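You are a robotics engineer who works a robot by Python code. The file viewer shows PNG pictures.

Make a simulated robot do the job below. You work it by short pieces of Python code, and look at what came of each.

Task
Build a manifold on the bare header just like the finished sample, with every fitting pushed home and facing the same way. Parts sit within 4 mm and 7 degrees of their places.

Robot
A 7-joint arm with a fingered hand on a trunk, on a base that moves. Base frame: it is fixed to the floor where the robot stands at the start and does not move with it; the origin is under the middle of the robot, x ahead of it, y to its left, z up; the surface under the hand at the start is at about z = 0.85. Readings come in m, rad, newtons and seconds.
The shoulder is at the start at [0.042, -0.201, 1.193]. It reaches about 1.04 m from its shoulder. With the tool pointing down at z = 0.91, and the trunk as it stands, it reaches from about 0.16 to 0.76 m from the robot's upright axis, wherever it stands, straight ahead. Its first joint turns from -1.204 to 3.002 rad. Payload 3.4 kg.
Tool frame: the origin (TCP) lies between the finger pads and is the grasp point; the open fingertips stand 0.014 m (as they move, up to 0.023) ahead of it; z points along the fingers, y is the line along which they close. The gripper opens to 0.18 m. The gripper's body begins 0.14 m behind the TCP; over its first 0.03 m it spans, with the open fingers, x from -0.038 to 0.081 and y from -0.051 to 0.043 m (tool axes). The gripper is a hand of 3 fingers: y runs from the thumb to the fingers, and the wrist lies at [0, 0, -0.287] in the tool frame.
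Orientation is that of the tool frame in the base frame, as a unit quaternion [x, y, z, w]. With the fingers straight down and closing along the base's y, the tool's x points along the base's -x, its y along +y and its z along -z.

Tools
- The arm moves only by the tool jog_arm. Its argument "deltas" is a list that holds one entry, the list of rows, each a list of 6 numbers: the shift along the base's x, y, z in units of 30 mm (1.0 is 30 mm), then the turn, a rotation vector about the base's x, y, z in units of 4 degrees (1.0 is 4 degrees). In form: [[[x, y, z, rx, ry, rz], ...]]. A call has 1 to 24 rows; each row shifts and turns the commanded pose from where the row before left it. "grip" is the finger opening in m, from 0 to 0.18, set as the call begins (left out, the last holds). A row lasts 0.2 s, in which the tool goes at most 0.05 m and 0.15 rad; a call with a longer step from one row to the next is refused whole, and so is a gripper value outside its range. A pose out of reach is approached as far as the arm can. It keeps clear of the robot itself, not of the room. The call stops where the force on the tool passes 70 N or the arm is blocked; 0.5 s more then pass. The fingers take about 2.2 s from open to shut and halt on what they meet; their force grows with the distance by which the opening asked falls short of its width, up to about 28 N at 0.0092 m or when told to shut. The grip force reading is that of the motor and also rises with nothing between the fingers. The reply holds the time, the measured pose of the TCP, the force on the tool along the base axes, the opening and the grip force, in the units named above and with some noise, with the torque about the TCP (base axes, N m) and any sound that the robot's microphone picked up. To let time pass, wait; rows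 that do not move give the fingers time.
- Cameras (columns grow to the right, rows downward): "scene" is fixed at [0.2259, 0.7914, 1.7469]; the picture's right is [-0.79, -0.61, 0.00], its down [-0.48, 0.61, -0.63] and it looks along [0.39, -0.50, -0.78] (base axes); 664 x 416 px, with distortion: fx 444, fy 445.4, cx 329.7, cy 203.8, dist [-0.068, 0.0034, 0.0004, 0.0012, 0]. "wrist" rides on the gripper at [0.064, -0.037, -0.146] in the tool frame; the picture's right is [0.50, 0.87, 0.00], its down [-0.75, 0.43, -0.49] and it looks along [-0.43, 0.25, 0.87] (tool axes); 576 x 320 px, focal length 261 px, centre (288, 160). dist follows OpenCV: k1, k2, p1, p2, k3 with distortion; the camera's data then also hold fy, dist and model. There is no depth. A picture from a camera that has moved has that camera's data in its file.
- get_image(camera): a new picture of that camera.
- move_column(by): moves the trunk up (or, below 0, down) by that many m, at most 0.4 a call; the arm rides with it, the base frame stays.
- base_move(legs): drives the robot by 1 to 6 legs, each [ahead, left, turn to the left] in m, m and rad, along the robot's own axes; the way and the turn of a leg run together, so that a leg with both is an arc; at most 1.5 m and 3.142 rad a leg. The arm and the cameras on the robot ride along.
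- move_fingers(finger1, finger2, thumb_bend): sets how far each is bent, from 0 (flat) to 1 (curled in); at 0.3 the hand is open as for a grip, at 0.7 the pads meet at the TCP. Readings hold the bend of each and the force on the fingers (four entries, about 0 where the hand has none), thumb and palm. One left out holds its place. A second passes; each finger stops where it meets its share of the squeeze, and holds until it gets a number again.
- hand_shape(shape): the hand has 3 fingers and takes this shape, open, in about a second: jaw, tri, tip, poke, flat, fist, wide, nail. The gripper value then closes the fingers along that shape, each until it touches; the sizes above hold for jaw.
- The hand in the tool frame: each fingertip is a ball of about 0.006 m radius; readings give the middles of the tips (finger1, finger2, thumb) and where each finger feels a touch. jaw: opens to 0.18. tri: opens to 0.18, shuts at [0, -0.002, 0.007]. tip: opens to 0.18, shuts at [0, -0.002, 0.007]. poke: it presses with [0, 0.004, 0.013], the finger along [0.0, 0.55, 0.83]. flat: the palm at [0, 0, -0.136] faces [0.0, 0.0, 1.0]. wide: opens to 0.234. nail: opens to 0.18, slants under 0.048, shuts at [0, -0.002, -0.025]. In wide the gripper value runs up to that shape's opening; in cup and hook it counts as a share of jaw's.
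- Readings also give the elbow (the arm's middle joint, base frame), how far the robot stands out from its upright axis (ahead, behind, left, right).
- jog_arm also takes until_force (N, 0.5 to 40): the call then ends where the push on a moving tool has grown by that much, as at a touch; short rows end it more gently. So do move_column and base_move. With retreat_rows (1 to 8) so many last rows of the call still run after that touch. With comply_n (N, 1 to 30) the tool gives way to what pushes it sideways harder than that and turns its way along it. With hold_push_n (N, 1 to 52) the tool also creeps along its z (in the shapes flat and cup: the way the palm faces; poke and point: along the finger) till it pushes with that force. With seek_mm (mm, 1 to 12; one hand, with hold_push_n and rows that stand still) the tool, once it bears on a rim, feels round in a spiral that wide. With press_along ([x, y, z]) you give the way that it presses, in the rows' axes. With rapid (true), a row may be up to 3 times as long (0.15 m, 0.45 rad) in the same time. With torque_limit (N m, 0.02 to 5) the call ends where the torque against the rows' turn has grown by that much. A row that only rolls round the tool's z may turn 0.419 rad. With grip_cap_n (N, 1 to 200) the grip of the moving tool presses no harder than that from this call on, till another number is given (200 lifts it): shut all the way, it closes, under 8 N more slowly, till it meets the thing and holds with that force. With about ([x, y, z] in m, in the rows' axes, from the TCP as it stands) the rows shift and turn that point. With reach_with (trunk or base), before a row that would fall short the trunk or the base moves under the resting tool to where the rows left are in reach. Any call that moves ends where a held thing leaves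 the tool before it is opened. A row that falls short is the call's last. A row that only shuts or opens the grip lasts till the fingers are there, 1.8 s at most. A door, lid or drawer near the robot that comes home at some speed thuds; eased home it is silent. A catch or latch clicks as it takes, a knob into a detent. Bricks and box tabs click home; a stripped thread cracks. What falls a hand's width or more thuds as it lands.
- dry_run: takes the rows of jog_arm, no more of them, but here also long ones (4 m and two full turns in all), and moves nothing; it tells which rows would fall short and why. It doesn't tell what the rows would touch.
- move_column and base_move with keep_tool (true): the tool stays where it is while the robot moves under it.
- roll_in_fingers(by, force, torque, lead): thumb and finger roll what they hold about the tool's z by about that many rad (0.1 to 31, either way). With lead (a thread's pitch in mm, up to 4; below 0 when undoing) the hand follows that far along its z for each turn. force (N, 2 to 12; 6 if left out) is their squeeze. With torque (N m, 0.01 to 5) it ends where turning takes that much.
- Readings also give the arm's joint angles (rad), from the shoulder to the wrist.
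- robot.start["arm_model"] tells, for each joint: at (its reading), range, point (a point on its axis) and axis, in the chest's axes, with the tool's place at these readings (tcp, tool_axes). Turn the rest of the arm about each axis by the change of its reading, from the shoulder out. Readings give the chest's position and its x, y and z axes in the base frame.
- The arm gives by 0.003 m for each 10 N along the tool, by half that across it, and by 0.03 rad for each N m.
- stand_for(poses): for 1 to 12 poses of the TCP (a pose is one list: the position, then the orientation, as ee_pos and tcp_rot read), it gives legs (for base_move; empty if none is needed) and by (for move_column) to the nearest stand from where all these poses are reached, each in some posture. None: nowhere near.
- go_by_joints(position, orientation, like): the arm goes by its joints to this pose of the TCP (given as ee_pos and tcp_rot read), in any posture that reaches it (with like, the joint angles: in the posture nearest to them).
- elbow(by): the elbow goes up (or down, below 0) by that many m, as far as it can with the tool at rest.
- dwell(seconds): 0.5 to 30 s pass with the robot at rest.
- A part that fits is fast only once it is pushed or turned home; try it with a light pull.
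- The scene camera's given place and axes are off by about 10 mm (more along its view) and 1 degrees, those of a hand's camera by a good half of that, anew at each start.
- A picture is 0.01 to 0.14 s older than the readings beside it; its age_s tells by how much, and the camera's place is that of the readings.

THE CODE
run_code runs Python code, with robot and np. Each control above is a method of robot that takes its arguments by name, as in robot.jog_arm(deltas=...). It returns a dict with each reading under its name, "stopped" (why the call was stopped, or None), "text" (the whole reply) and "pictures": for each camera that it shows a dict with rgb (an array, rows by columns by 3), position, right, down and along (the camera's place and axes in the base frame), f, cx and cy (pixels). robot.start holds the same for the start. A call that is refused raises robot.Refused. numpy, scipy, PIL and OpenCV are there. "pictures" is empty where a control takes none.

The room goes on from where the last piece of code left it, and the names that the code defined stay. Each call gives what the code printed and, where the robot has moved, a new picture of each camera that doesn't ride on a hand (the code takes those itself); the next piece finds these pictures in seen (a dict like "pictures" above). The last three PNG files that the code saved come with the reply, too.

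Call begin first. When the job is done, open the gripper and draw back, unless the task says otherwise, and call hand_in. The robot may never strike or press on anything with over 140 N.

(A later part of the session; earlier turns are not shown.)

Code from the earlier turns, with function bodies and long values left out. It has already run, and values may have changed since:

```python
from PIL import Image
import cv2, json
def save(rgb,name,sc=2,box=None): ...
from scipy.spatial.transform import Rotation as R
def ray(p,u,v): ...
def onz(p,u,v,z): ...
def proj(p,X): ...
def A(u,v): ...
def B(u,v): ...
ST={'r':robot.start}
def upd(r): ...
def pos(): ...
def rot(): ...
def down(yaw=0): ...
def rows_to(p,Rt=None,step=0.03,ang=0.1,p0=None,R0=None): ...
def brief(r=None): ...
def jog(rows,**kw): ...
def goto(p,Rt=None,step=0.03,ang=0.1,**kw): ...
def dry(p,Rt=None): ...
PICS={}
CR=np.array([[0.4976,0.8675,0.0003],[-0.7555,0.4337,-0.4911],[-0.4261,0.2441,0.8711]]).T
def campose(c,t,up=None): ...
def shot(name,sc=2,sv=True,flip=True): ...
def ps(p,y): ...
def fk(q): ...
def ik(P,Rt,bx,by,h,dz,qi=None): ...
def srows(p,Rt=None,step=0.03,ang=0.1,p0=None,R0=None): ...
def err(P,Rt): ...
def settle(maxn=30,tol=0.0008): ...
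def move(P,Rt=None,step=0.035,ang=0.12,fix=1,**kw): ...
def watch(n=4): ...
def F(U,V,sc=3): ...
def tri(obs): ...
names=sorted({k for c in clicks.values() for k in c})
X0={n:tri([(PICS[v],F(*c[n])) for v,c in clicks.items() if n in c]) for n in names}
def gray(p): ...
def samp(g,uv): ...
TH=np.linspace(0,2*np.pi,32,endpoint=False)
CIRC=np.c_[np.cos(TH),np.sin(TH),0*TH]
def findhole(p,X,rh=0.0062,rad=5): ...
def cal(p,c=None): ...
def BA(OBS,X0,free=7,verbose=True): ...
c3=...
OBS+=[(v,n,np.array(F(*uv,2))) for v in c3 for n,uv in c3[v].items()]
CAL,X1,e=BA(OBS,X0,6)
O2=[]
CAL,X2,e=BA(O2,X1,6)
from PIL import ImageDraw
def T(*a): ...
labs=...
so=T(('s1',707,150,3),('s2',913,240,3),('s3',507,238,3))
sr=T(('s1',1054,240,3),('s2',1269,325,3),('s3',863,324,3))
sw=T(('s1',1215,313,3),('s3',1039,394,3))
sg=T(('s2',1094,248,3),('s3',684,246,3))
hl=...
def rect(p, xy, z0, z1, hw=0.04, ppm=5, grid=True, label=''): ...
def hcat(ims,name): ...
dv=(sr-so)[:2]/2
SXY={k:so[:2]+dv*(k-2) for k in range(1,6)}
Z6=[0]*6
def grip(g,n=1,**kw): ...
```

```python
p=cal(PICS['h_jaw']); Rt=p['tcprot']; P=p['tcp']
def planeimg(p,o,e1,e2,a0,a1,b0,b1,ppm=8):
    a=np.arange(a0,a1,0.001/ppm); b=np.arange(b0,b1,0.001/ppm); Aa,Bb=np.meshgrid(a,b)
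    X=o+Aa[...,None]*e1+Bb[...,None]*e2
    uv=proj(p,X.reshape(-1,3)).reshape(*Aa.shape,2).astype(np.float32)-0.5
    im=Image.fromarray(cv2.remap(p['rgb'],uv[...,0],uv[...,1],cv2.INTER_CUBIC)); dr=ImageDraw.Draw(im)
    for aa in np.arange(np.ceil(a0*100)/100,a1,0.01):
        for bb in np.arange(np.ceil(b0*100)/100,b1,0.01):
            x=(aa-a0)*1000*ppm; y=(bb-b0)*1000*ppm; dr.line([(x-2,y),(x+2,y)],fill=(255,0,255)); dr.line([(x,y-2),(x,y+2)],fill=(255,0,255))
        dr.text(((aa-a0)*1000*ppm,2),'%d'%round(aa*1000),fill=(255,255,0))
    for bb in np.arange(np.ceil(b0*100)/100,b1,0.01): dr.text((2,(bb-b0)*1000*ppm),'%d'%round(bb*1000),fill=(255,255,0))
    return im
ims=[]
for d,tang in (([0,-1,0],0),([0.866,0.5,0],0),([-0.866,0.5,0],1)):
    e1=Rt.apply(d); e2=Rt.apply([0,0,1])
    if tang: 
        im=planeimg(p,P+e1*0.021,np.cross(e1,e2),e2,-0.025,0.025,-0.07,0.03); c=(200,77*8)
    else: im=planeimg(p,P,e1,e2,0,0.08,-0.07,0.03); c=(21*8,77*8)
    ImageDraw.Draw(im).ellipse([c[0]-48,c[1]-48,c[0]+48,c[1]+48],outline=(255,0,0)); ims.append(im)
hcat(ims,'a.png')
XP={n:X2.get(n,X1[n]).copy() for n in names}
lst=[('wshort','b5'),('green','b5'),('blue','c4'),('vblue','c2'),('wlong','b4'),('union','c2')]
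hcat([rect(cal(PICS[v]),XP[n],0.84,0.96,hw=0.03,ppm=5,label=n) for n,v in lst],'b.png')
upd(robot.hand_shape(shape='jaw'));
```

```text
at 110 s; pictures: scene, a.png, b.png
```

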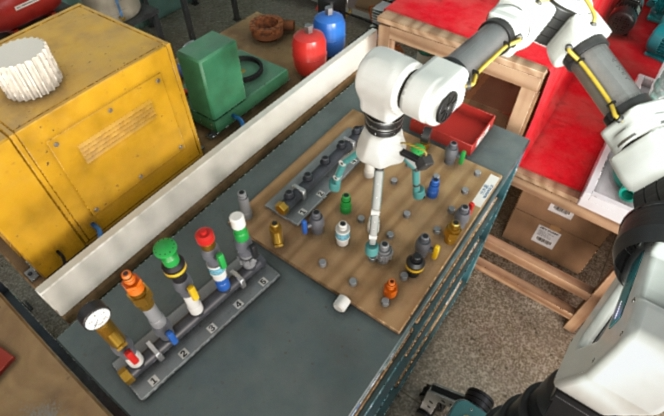

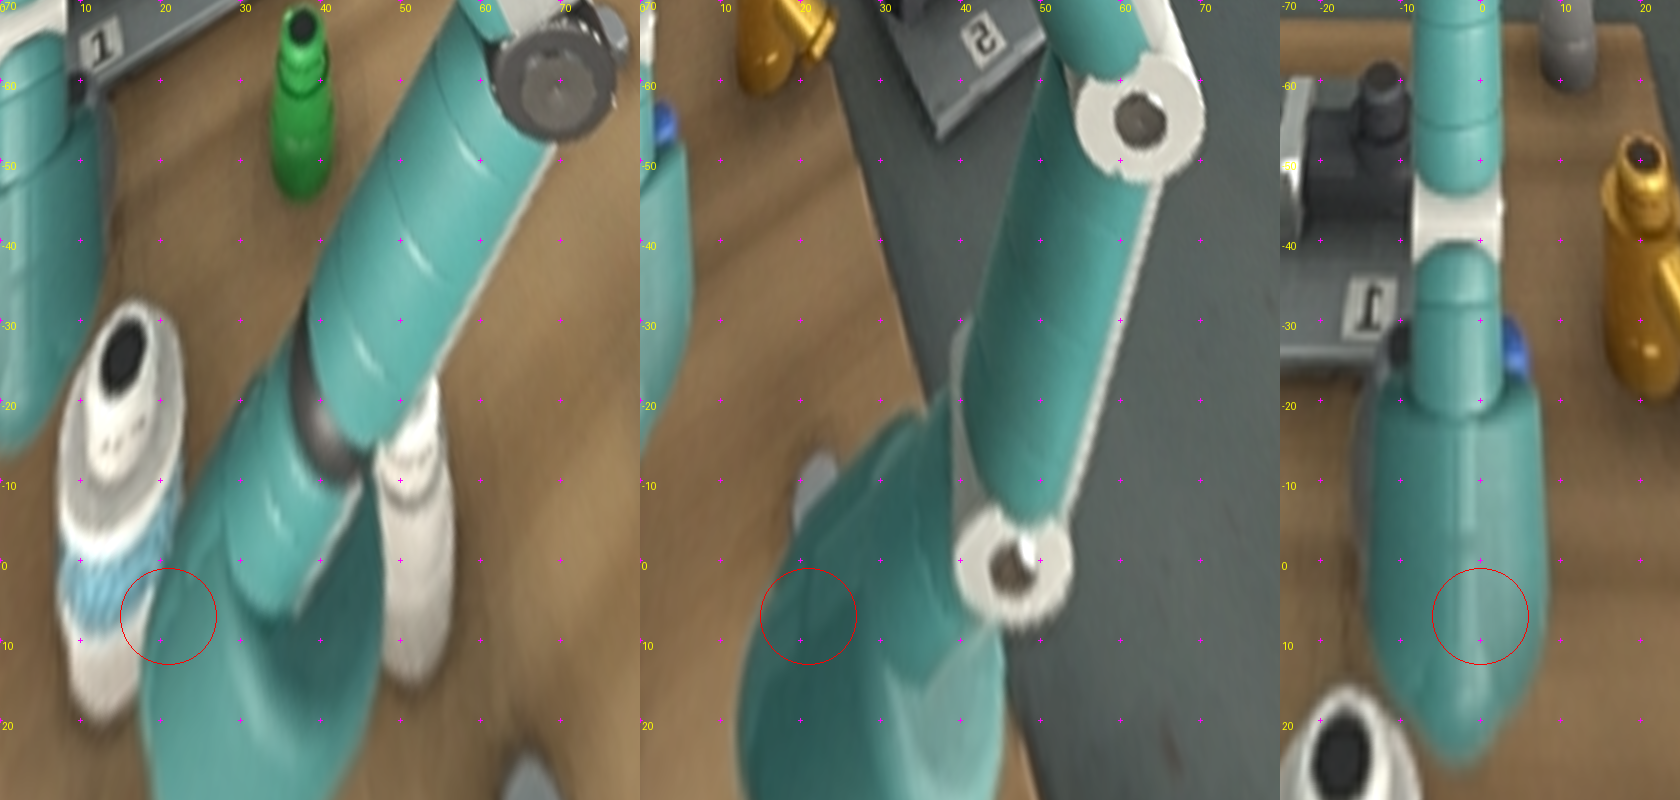

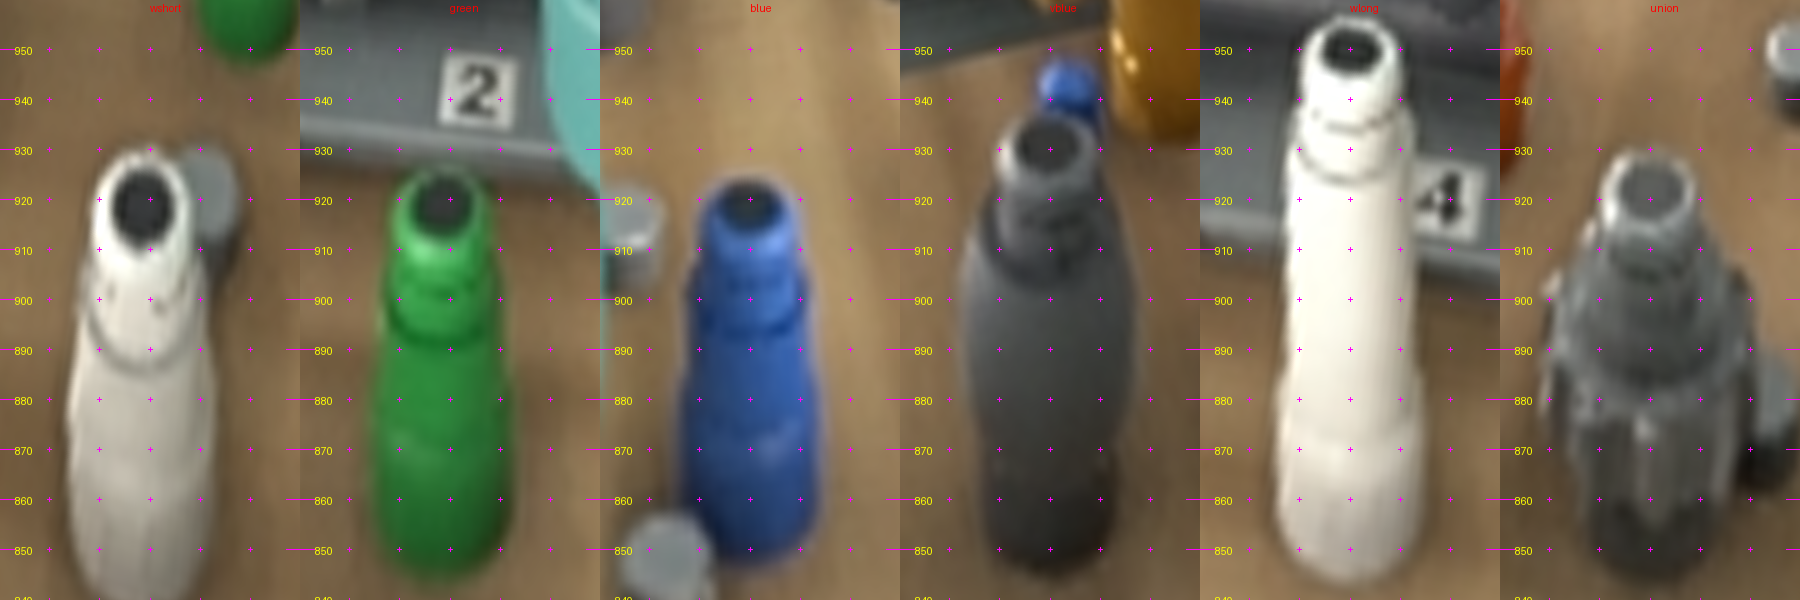

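```python
for n,p in PICS.items():
    Rt=p['tcprot']; M=np.c_[p['right'],p['down'],p['along']]
    print(n,(Rt.inv().apply(p['position']-p['tcp'])*1000).round(1),np.degrees(R.from_matrix(Rt.inv().as_matrix()@M@np.linalg.inv(CR)).as_rotvec()).round(2),p['age_s'])
for i in range(8):
    r=upd(robot.dwell(seconds=0.5)); g=robot.get_image(camera='wrist'); p=g['pictures']['wrist']
    print(r['ee_pos'],r['tcp_rot'],p['position'],p['along'],p['right'],r['joint angles'])
print(g['text'])
```

```text
f1 [  64.3  -35.3 -145.2] [ 0. -0.  0.] 0.022
s1 [  65.4  -38.4 -144.7] [-0.13 -0.18 -0.18] 0.038
s2 [  63.5  -36.8 -145.4] [ 0.03 -0.   -0.28] 0.034
s3 [  65.9  -36.6 -145.3] [-0.13 -0.04 -0.16] 0.046
b1 [  65.1  -37.4 -144.7] [-0.19 -0.15 -0.04] 0.046
b2 [  65.   -36.6 -145.7] [-0.13 -0.05 -0.21] 0.025
b3 [  65.5  -36.  -145.5] [-0.01 -0.1  -0.01] 0.022
b4 [  65.8  -37.4 -144.7] [-0.02 -0.23 -0.09] 0.022
b5 [  64.9  -36.6 -144.9] [ 0.06  0.04 -0.22] 0.016
b6 [  66.3  -37.5 -145.1] [-0.11 -0.03 -0.07] 0.043
c1 [  63.5  -36.9 -143. ] [-0.16 -0.13 -0.1 ] 0.031
c2 [  64.1  -37.4 -145.1] [-0.11 -0.07 -0.34] 0.042
c3 [  63.9  -36.9 -145.3] [ 0.03 -0.07 -0.15] 0.025
c4 [  63.4  -36.8 -144.7] [-0.01 -0.02 -0.28] 0.021
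d2 [  64.   -36.5 -142.9] [-0.04 -0.12 -0.06] 0.042
d3 [  64.9  -37.2 -143.7] [ 0.06 -0.22 -0.05] 0.022
d4 [  66.3  -37.3 -146.7] [-0.08 -0.01 -0.  ] 0.048
h_jaw [  64.5  -39.9 -145. ] [-0.06  0.03 -0.08] 0.042
h_tri [  64.6  -39.9 -145. ] [-0.06  0.03 -0.08] 0.03
h_tip [  64.5  -39.9 -145. ] [-0.06  0.03 -0.08] 0.017
[0.5001, 0.3027, 1.0809] [0.257, 0.966, -0.001, -0.003] [0.4252 0.3002 1.2264] [ 0.4857  0.0015 -0.8741] [-2.3e-03  1.0e+00  6.0e-04] [1.976, 0.607, -1.665, 2.131, 1.902, -1.515, 0.449]
[0.5001, 0.3027, 1.0809] [0.257, 0.966, -0.001, -0.003] [0.4252 0.3002 1.2264] [ 0.4857  0.0015 -0.8741] [-2.3e-03  1.0e+00  6.0e-04] [1.976, 0.607, -1.665, 2.131, 1.902, -1.515, 0.449]
[0.5002, 0.3027, 1.0809] [0.257, 0.966, -0.001, -0.003] [0.4252 0.3002 1.2264] [ 0.4857  0.0015 -0.8741] [-2.3e-03  1.0e+00  5.0e-04] [1.976, 0.607, -1.665, 2.131, 1.902, -1.515, 0.449]
[0.5001, 0.3027, 1.0809] [0.257, 0.966, -0.001, -0.003] [0.4252 0.3002 1.2264] [ 0.4857  0.0015 -0.8741] [-2.3e-03  1.0e+00  5.0e-04] [1.976, 0.607, -1.665, 2.131, 1.902, -1.515, 0.449]
[0.5001, 0.3027, 1.0809] [0.257, 0.966, -0.001, -0.003] [0.4252 0.3002 1.2264] [ 0.4857  0.0015 -0.8741] [-2.3e-03  1.0e+00  6.0e-04] [1.976, 0.607, -1.665, 2.131, 1.902, -1.515, 0.449]
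[0.5002, 0.3027, 1.0809] [0.257, 0.966, -0.001, -0.003] [0.4252 0.3002 1.2264] [ 0.4857  0.0015 -0.8741] [-2.3e-03  1.0e+00  5.0e-04] [1.976, 0.607, -1.665, 2.131, 1.902, -1.515, 0.449]
[0.5001, 0.3027, 1.0809] [0.257, 0.966, -0.001, -0.003] [0.4252 0.3002 1.2264] [ 0.4857  0.0015 -0.8741] [-2.3e-03  1.0e+00  5.0e-04] [1.976, 0.607, -1.665, 2.131, 1.902, -1.515, 0.449]
[0.5001, 0.3027, 1.0809] [0.257, 0.966, -0.001, -0.003] [0.4252 0.3002 1.2264] [ 0.4857  0.0015 -0.8741] [-2.3e-03  1.0e+00  6.0e-04] [1.976, 0.607, -1.665, 2.131, 1.902, -1.515, 0.449]
taken
at 114 s; pictures: scene
```

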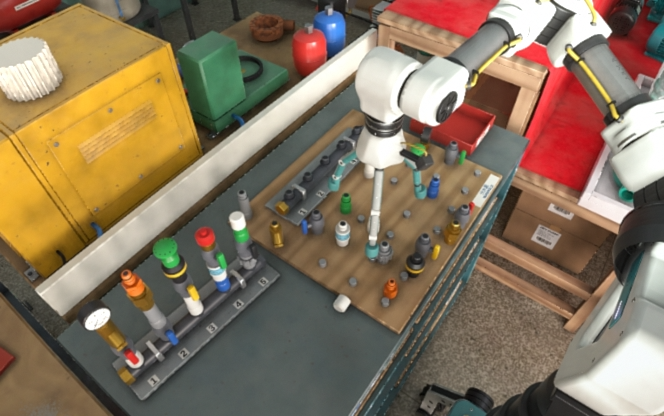

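```python
offs=[];rots=[]
for n,p in PICS.items():
    if n in('h_tri','h_tip'): continue
    Rt=p['tcprot']; M=np.c_[p['right'],p['down'],p['along']]
    offs.append(Rt.inv().apply(p['position']-p['tcp'])); rots.append(R.from_matrix(Rt.inv().as_matrix()@M))
COFF=np.median(offs,axis=0); CROT=R.concatenate(rots).mean(); print(COFF)
def camtool(p):
    Rt=R.from_matrix(np.c_[p['right'],p['down'],p['along']])*CROT.inv()
    return np.array(p['position'])-Rt.apply(COFF),Rt
CNT=[0]
def sense(name=None):
    p=robot.get_image(camera='wrist')['pictures']['wrist']; p['tcp'],p['tcprot']=camtool(p)
    if name: PICS[name]=p
    return cal(p)
def yawof(Rt):
    x=Rt.apply([-1,0,0]); return np.degrees(np.arctan2(x[1],x[0]))
def fine(P,Rt,tol=0.0005,n=3,name=None):
    for i in range(n+1):
        p=sense(name); e=np.linalg.norm(p['tcp']-np.array(P)); ea=np.degrees((Rt*p['tcprot'].inv()).magnitude())
        if (e<tol and ea<0.3) or i==n: break
        if e>0.02: print('fine: far',e); break
        r=jog(srows(P,Rt,0.02,0.08,p['tcp'],p['tcprot'])+[Z6,Z6])
        if r['stopped']: break
    return p
def go(P,Rt,step=0.035,ang=0.12,name=None,n=3,**kw):
    p=sense()
    r=jog(srows(P,Rt,step,ang,p['tcp'],p['tcprot'])+[Z6],**kw)
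    if r['stopped']: return sense(name)
    return fine(P,Rt,name=name,n=n)
def view(p,name,sc=3,marks=(),box=None):
    im=Image.fromarray(p['rgb'][::-1,::-1].copy()).resize((576*sc,320*sc),Image.LANCZOS); dr=ImageDraw.Draw(im)
    for m in marks:
        m=np.atleast_2d(m); uv=proj(p,m) if m.shape[1]==3 else m
        for u,v in uv: U,V=(576-u)*sc,(320-v)*sc; dr.ellipse([U-1.5,V-1.5,U+1.5,V+1.5],fill=(255,0,255))
    if box: im=im.crop(tuple(int(b*sc) for b in box))
    if name: im.save(name+'.png')
    return im
def locate(p,X,rh=0.0062,rad=5):
    uv,q=findhole(p,np.array(X),rh,rad); return onz(p,*uv,X[2]),q
grip(0.055)
X=XP['wshort']
p=go([X[0],X[1],0.96],down(-30),name='w1'); brief(); print(p['tcp'])
Xn,q=locate(p,X); print(X,Xn,q)
view(p,'a',3,[Xn+CIRC*0.01,p['tcp']])
```

```text
[ 0.06488108 -0.03692228 -0.14504853]
t 120.6 pos [0.5558, 0.2027, 0.9601] yaw -30.4 z [ 0.006 -0.002 -1.   ] F [0.0, -0.6, 0.1] T [0.02, 0.03, 0.0] op 0.0554 gf 0.0 stop None
[0.55320063 0.20253716 0.95933705]
[0.55300471 0.20112807 0.91770411] [0.55819699 0.19592552 0.91770411] 0.06658436720835437
at 121 s; pictures: scene, a.png
```

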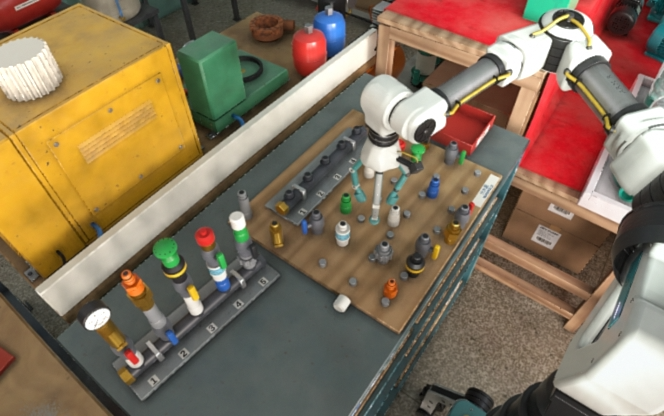

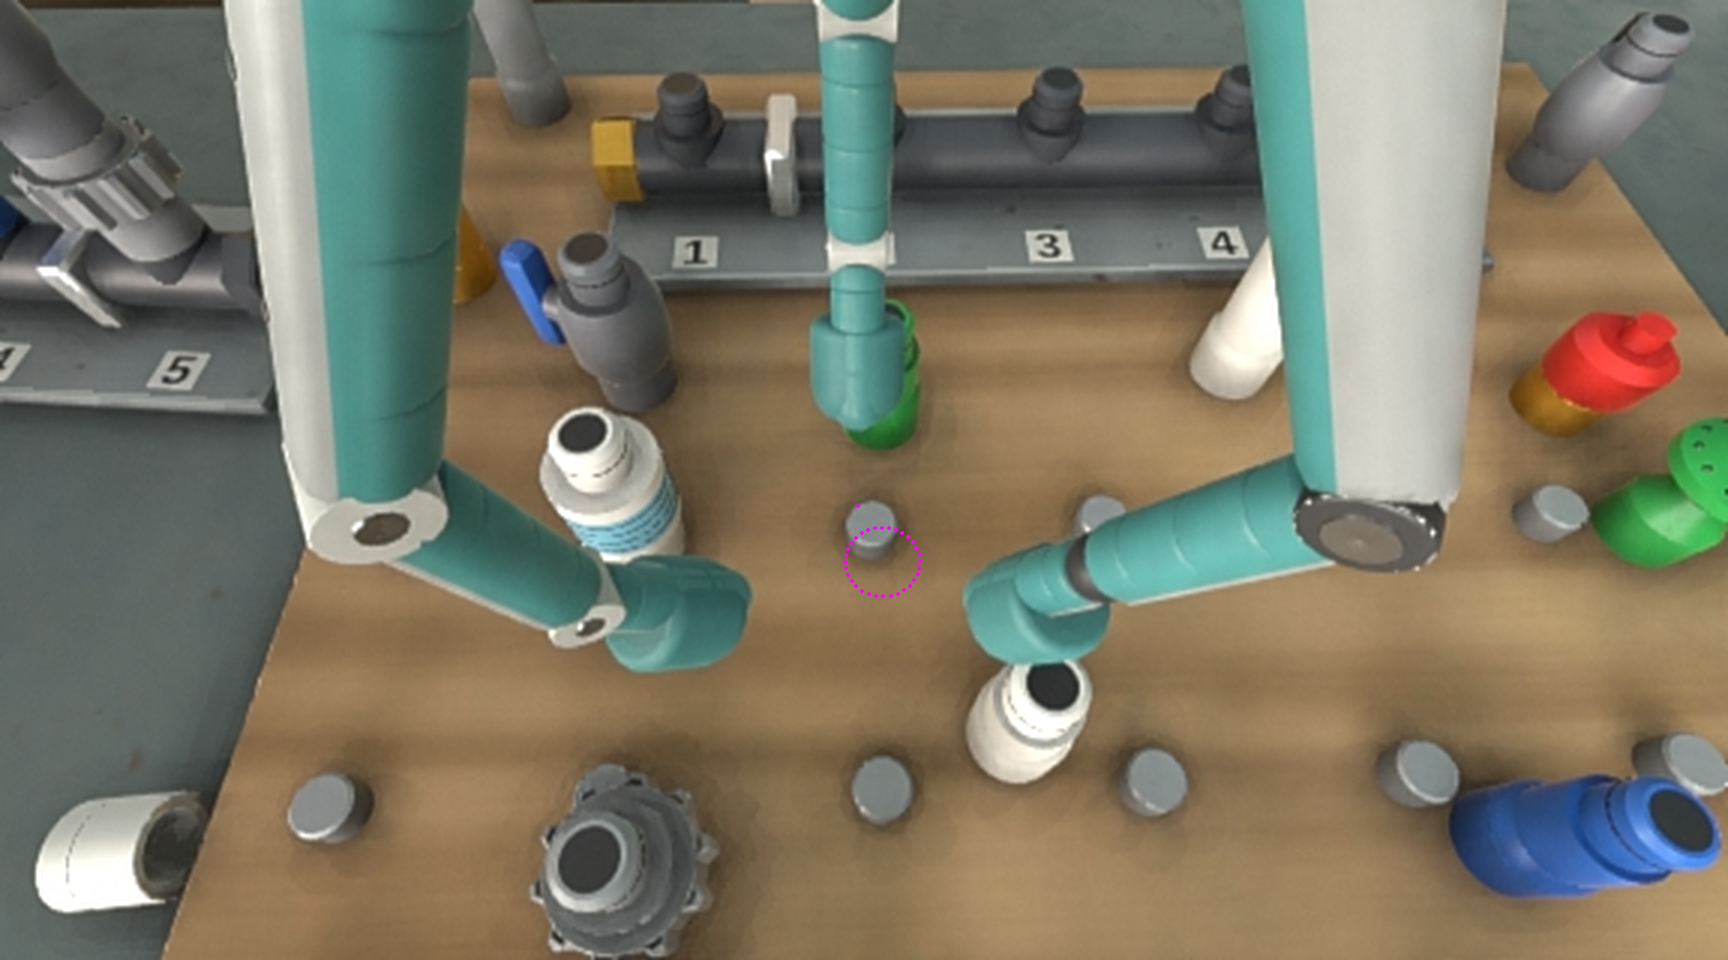

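```python
print(ST['r']['text'])
Xw=onz(p,*F(1051,686),0.918); print(Xw)
p=go([0.50,0.17,1.08],down(-30),name='e1')
XP['wshort']=Xw
mk=[]
for n in names:
    uv=proj(p,XP[n])[0]
    if 0<uv[0]<576 and 0<uv[1]<320:
        Xn,q=locate(p,XP[n],rad=3); print(n,((Xn-XP[n])*1000).round(1),round(q,2)); mk.append(XP[n]+CIRC*0.01)
view(p,'a',3,mk)
```

```text
t: 120.6
ee_pos: [0.5558, 0.2027, 0.9601]
tcp_rot: [0.262, 0.965, 0.0, 0.003]
wrist_force: [0.0, -0.6, 0.1]
mean force: [0.07, 0.22, -0.14]
ft_torque: [0.02, 0.03, 0.0]
opening: 0.0554
gripper_force: 0.0
shape: jaw
bend: [0.58, 0.58, 0.58]
finger forces: [0.1, 0.2, 0.0, 0.1, 0.1, 0.0]
fingertips: [[0.029, 0.0172, 0.0064], [-0.0288, 0.0172, 0.006], [-0.0004, -0.0346, 0.0065]]
joint angles: [1.784, 0.789, -1.812, 2.086, 1.621, -1.415, 0.234]
elbow: [0.3535, -0.0995, 1.3056]
joints allow a turn about the tool's z of: [2.793, -3.142]
trunk travel left (down, up): [-0.363, 0.179]
robot x, y, heading: [0.033, 0.3555, -0.007]
stands out: [0.596, 0.283, 0.269, 0.532]
chest position: [0.048, 0.3483, 1.2574]
chest axes: [[0.9995, -0.0025, -0.0323], [0.0026, 1.0, 0.004], [0.0323, -0.0041, 0.9995]]
[0.52436174 0.15490376 0.918     ]
H1 [2.  0.5 0. ] 0.19
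H2 [0.9 1.2 0. ] 0.38
H3 [1.6 0.3 0. ] 0.35
H4 [ 0.8 -0.8  0. ] 0.41
H5 [ 1.6 -0.8  0. ] 0.42
Y [-0.5  0.7  0. ] 0.61
blue [0.  0.8 0. ] 0.69
filt [-0.6  0.5  0. ] 1.23
green [-1.1  1.8 -0. ] 0.29
orange [-0.2 -0.1  0. ] 0.02
reg [-5.4  2.4  0. ] 0.02
riser [-0.   1.4  0. ] 0.59
union [-0.3  0.1  0. ] 0.82
vblack [8.1 0.7 0. ] 0.0
vblue [-0.4  0.4  0. ] 0.55
vgreen [-0.   0.5  0. ] 0.74
vyellow [0.  0.3 0. ] 0.67
wlong [-0.7  0.9  0. ] 1.12
wshort [ 0.5 -1.6  0. ] 1.39
at 125 s; pictures: scene, a.png
```

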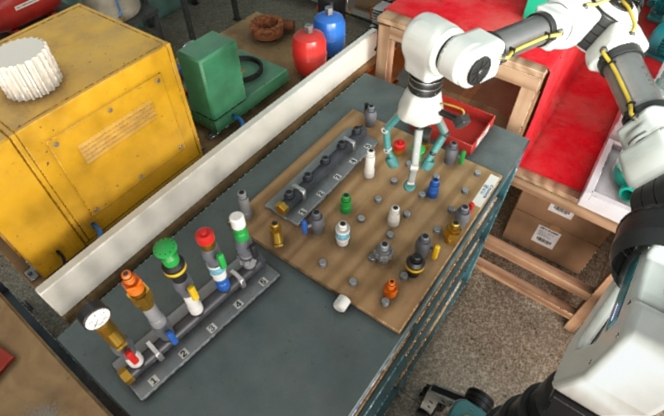

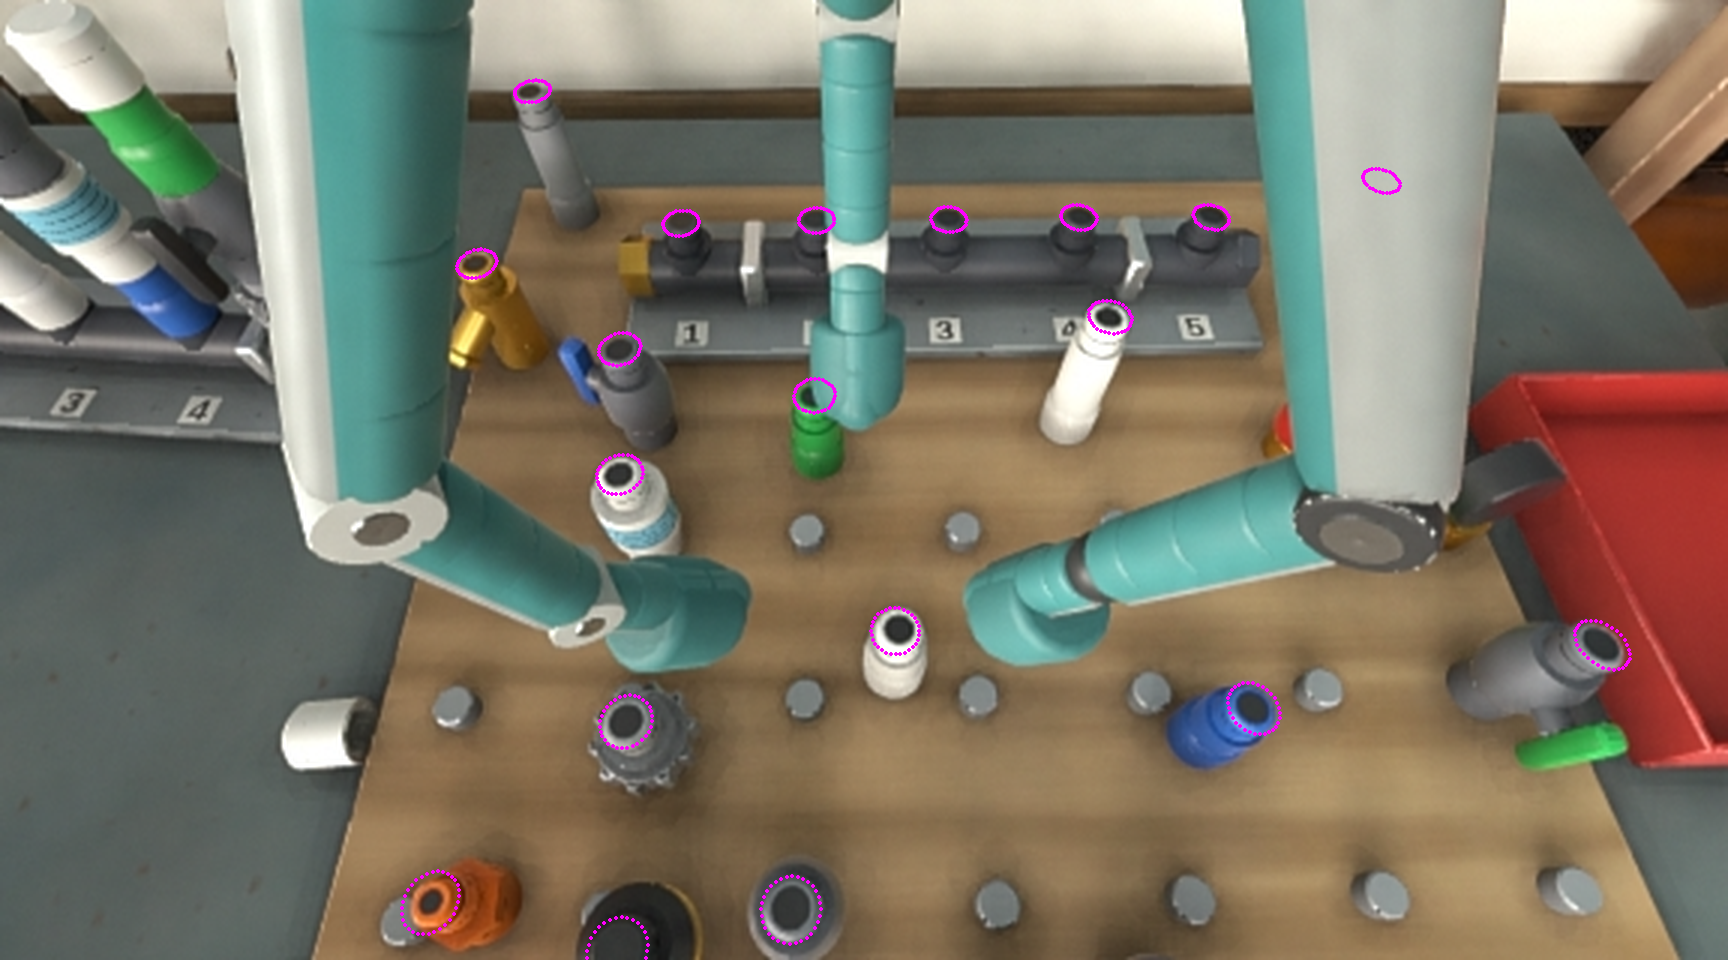

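```python
XP['wshort']=locate(p,XP['wshort'])[0]
X=XP['wshort']
p=go([X[0],X[1],0.96],down(-30),name='w1'); brief(); print(p['tcp'])
Xn,q=locate(p,X); print(X,Xn,q)
view(p,'a',3,[Xn+CIRC*0.01,p['tcp']])
```

```text
t 128.4 pos [0.5232, 0.1527, 0.961] yaw -30.0 z [ 0.006 -0.002 -1.   ] F [0.3, -0.8, 0.6] T [0.02, -0.03, -0.01] op 0.0555 gf 0.1 stop None
[0.52245515 0.15270991 0.96026058]
[0.52484671 0.15325803 0.918     ] [0.52443335 0.1536275  0.918     ] 1.3530832086668905
at 128 s; pictures: scene, a.png
```

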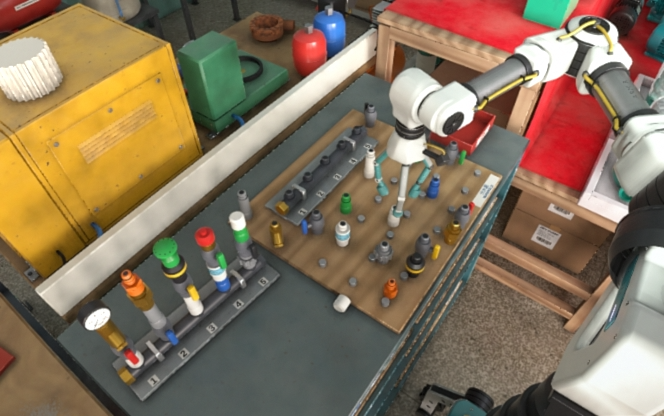

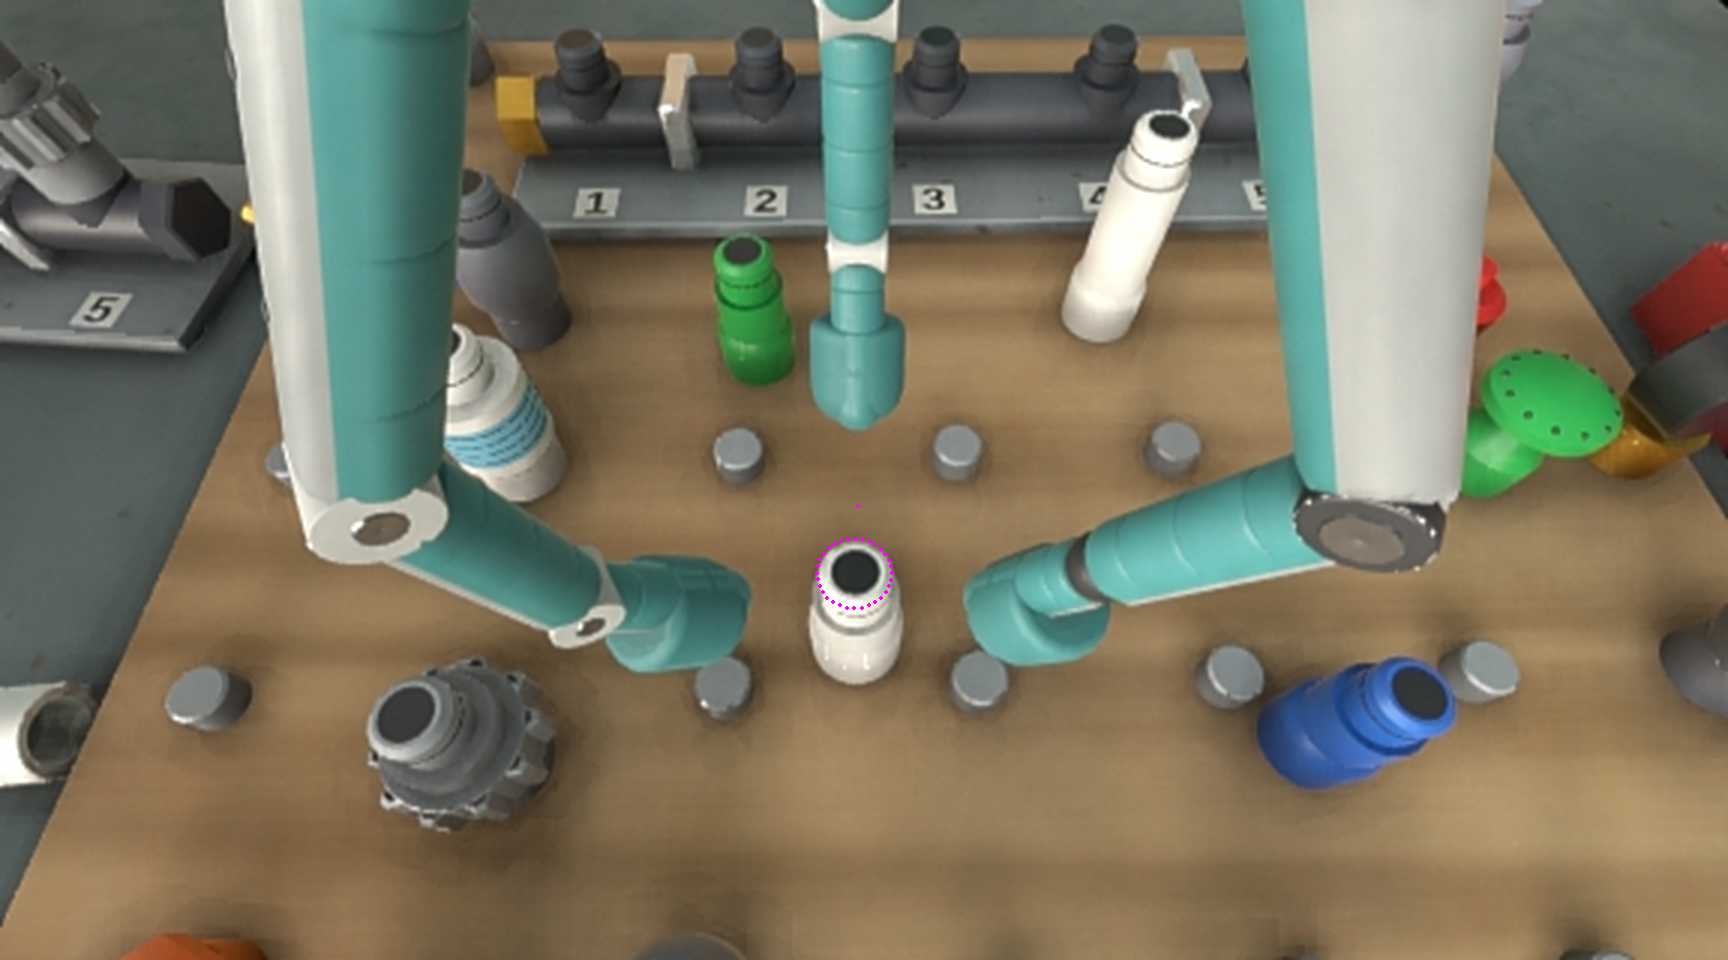

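```python
def st(tag=''):
    p=sense(); z=p['tcprot'].apply([0,0,1]); print(tag,(p['tcp']*1000).round(1),(pos()*1000).round(1),'tilt',np.degrees(z[:2]).round(2),'yaw %.2f'%yawof(p['tcprot']),ST['r']['t']); return p
def mm(x=0,y=0,z=0,rx=0,ry=0,rz=0): return [x/30,y/30,z/30,rx/4,ry/4,rz/4]
st('start')
for rows in ([Z6]*3,[mm(2)]+[Z6]*2,[mm(2)]+[Z6]*2,[Z6]*3,[mm(-1)]+[Z6]*2,[mm(-1)]+[Z6]*2,[mm(0,1)]+[Z6]*2,[mm(0,1)]+[Z6]*2,[mm(0,-1)]+[Z6]*2,[mm(0,-1)]+[Z6]*2):
    jog(rows); st(np.round(np.array(rows[0][:3])*30,1))
```

```text
start [522.5 152.7 960.3] [523.2 152.7 961. ] tilt [ 0.16 -0.04] yaw -29.86 128.4
[0 0 0] [522.4 152.7 960.3] [523.2 152.7 960.9] tilt [ 0.15 -0.04] yaw -29.84 129.1
[2. 0. 0.] [524.8 153.9 959.8] [524.8 153.  960. ] tilt [0.26 0.  ] yaw -29.90 129.9
[2. 0. 0.] [526.9 153.3 960.1] [527.7 152.7 958.8] tilt [0.29 0.07] yaw -29.90 130.5
[0 0 0] [526.9 153.4 960.2] [527.7 152.7 958.9] tilt [0.31 0.07] yaw -29.92 131.2
[-1.  0.  0.] [525.8 152.3 960.2] [526.7 152.2 960. ] tilt [ 0.32 -0.01] yaw -29.87 131.9
[-1.  0.  0.] [525.3 151.8 958.7] [526.2 152.7 959.4] tilt [0.3  0.03] yaw -29.91 132.6
[0. 1. 0.] [525.2 152.8 960.2] [525.5 153.2 958.5] tilt [ 0.24 -0.06] yaw -29.99 133.3
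[0. 1. 0.] [526.3 153.8 959.8] [525.2 153.8 960.3] tilt [0.32 0.07] yaw -29.90 134.0
[ 0. -1.  0.] [525.3 153.2 959.5] [525.4 153.3 961.5] tilt [0.26 0.09] yaw -29.78 134.7
[ 0. -1.  0.] [526.3 151.6 959.8] [526.4 152.3 959.8] tilt [0.24 0.03] yaw -29.83 135.6
at 136 s; pictures: scene
```

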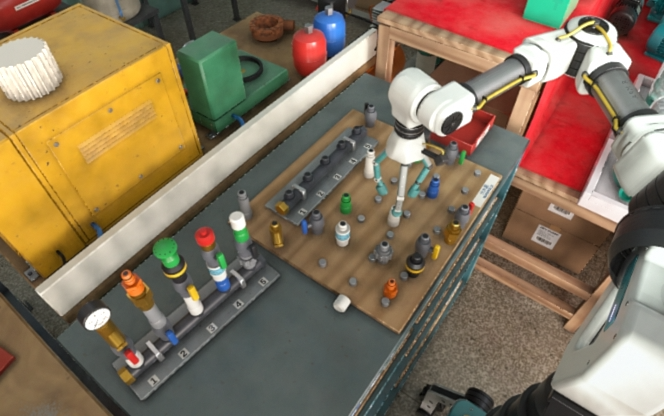

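```python
def go(P,Rt,step=0.035,ang=0.12,name=None,**kw):
    p=sense()
    r=jog(srows(P,Rt,step,ang,p['tcp'],p['tcprot'])+[Z6],**kw)
    if r['stopped']: return sense(name)
    return fine(P,Rt,tol=0.002,name=name,n=1)
def rel(d,rv=(0,0,0),step=0.02,ang=0.1,**kw):
    return jog(srows(np.array(d,float),R.from_rotvec(np.radians(rv)),step,ang,np.zeros(3),R.identity())+[Z6],**kw)
GOFF=np.zeros(3)   # grasp axis in the tool frame
def align(X,rh=0.0062,tol=0.0005,n=3,qmin=0.2,rad=5):
    for i in range(n):
        p=sense('last'); Xn,q=locate(p,X,rh,rad); e=(Xn-p['tcp']-p['tcprot'].apply(GOFF))[:2]
        print(' align',(e*1000).round(1),'q %.2f'%q)
        if q<qmin: return None
        if np.linalg.norm(e)<tol: break
        rel([e[0],e[1],0]); X=Xn
    return Xn
Xn=align(XP['wshort'])
p=sense(); rel([0,0,0.902-p['tcp'][2]]); p=st('down'); Xn2,q=locate(p,Xn); print(((Xn2-p['tcp'])*1000).round(1),q)
im1=view(p,None,3,[Xn2+CIRC*0.01],(190,90,390,290))
r=grip(0.0,1,grip_cap_n=200); print(r['text'])
r=upd(robot.dwell(seconds=0.5)); print(r['text'])
p=st('gripped'); Xn2,q=locate(p,Xn); print(((Xn2-p['tcp'])*1000).round(1),q)
hcat([im1,view(p,None,3,[Xn2+CIRC*0.01],(190,90,390,290))],'a.png')
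```

```text
align [-0.2  1.3] q 1.35
 align [-0.9  0.3] q 1.32
 align [0.9 0. ] q 1.35
down [525.  154.1 900.7] [524.9 154.  902.5] tilt [ 0.35 -0.06] yaw -29.87 139.0
[-0.8 -0.5 17.3] 1.3346212741437098
t: 140.9
ee_pos: [0.5248, 0.1539, 0.9023]
tcp_rot: [0.259, 0.966, 0.0, 0.003]
wrist_force: [-0.8, -0.5, 0.1]
mean force: [0.06, 0.02, 0.12]
ft_torque: [-0.02, -0.01, 0.01]
opening: 0.0232
gripper_force: 28.3
shape: jaw
bend: [0.67, 0.65, 0.65]
finger forces: [25.6, 26.2, 0.0, 0.0, 27.4, 0.0]
fingertips: [[0.0121, 0.0082, 0.0064], [-0.0137, 0.0099, 0.0073], [-0.0004, -0.0146, 0.0054]]
touch: [[0.0091, 0.007, 0.0068], [-0.0123, 0.008, 0.006], [-0.0009, -0.011, 0.0057]]
joint angles: [1.67, 0.937, -1.817, 2.187, 1.482, -1.393, 0.201]
elbow: [0.3154, -0.1391, 1.2562]
joints allow a turn about the tool's z of: [2.793, -3.142]
trunk travel left (down, up): [-0.355, 0.188]
robot x, y, heading: [0.033, 0.3555, -0.007]
stands out: [0.559, 0.283, 0.269, 0.572]
chest position: [0.0487, 0.3473, 1.2483]
chest axes: [[0.9993, -0.0025, -0.0366], [0.0026, 1.0, 0.0045], [0.0366, -0.0046, 0.9993]]
t: 141.4
ee_pos: [0.5248, 0.1539, 0.9023]
tcp_rot: [0.259, 0.966, 0.0, 0.002]
wrist_force: [0.0, 0.7, 0.3]
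mean force: [0.47, 0.13, 0.13]
ft_torque: [0.01, 0.01, -0.01]
opening: 0.0231
gripper_force: 28.9
shape: jaw
bend: [0.67, 0.65, 0.65]
finger forces: [25.3, 26.2, 0.0, 0.0, 27.2, 0.1]
fingertips: [[0.0121, 0.0082, 0.0064], [-0.0137, 0.0099, 0.0073], [-0.0004, -0.0146, 0.0054]]
touch: [[0.0098, 0.0062, 0.0066], [-0.0123, 0.0079, 0.0064], [-0.0006, -0.0106, 0.0045]]
joint angles: [1.67, 0.937, -1.817, 2.187, 1.482, -1.393, 0.201]
elbow: [0.3154, -0.1391, 1.2562]
trunk travel left (down, up): [-0.355, 0.188]
robot x, y, heading: [0.033, 0.3555, -0.007]
stands out: [0.559, 0.283, 0.269, 0.572]
chest position: [0.0487, 0.3472, 1.2483]
chest axes: [[0.9993, -0.0025, -0.0366], [0.0026, 1.0, 0.0045], [0.0366, -0.0046, 0.9993]]
gripped [525.  154.1 900.5] [524.8 153.9 902.3] tilt [ 0.36 -0.03] yaw -29.89 141.4
[ 1.9  1.4 17.5] 1.1705110838885902
at 141 s; pictures: scene, a.png
```

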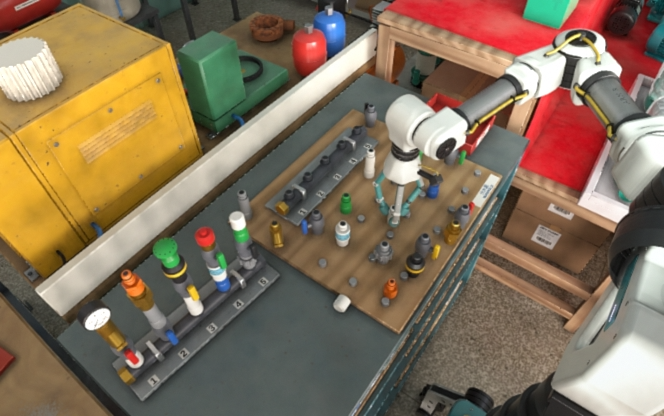

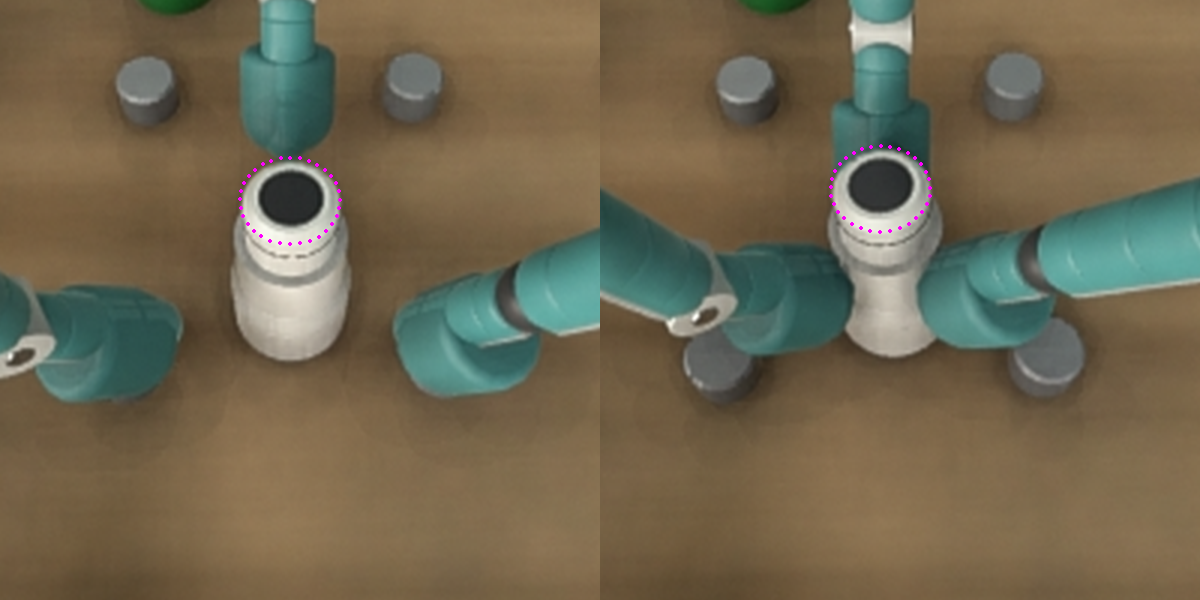

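```python
pre=sense('pre')
rel([0,0,0.07]); p=st('lifted'); print(ST['r']['text']); PICS['held1']=p
def axis_marks(Xb,ax,prof):
    ax=np.array(ax)/np.linalg.norm(ax); e1=np.cross(ax,[0,1,0]); e1/=np.linalg.norm(e1); e2=np.cross(ax,e1)
    return [Xb+ax*h+r*(np.outer(np.cos(TH),e1)+np.outer(np.sin(TH),e2)) for h,r in prof]
Xt,q=locate(p,p['tcp']+[0.002,0.001,0.0165]); print((Xt-p['tcp'])*1000,q)
hcat([view(p,None,8,[],(240,120,340,230)),view(p,None,8,axis_marks(Xt,[0,0,1],[(0,0.0065),(-0.015,0.0125),(-0.056,0.0145)]),(240,120,340,230))],'a.png')
```

```text
lifted [525.2 155.7 972.3] [526.  155.5 971. ] tilt [0.26 0.07] yaw -29.84 143.1
t: 143.1
ee_pos: [0.526, 0.1555, 0.971]
tcp_rot: [0.259, 0.966, 0.001, 0.003]
wrist_force: [0.1, 0.1, 0.5]
ft_torque: [0.0, 0.02, 0.01]
opening: 0.0236
gripper_force: 27.5
shape: jaw
bend: [0.67, 0.65, 0.65]
finger forces: [25.3, 27.4, 0.0, 0.1, 27.7, 0.0]
fingertips: [[0.0109, 0.0085, 0.0069], [-0.0137, 0.0099, 0.0073], [-0.0004, -0.0146, 0.0054]]
touch: [[0.0093, 0.007, 0.0073], [-0.0123, 0.0085, 0.0059], [-0.0013, -0.0107, 0.0052]]
joint angles: [1.794, 0.946, -1.745, 2.201, 1.639, -1.491, 0.192]
elbow: [0.3132, -0.1423, 1.288]
joints allow a turn about the tool's z of: [2.793, -3.142]
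trunk travel left (down, up): [-0.355, 0.188]
robot x, y, heading: [0.033, 0.3555, -0.007]
stands out: [0.559, 0.283, 0.269, 0.573]
chest position: [0.0478, 0.3486, 1.2459]
chest axes: [[0.9993, -0.0025, -0.0376], [0.0026, 1.0, 0.0045], [0.0376, -0.0046, 0.9993]]
[ 2.81275646  1.12676303 16.5       ] 1.162461893322001
at 143 s; pictures: scene, a.png
```

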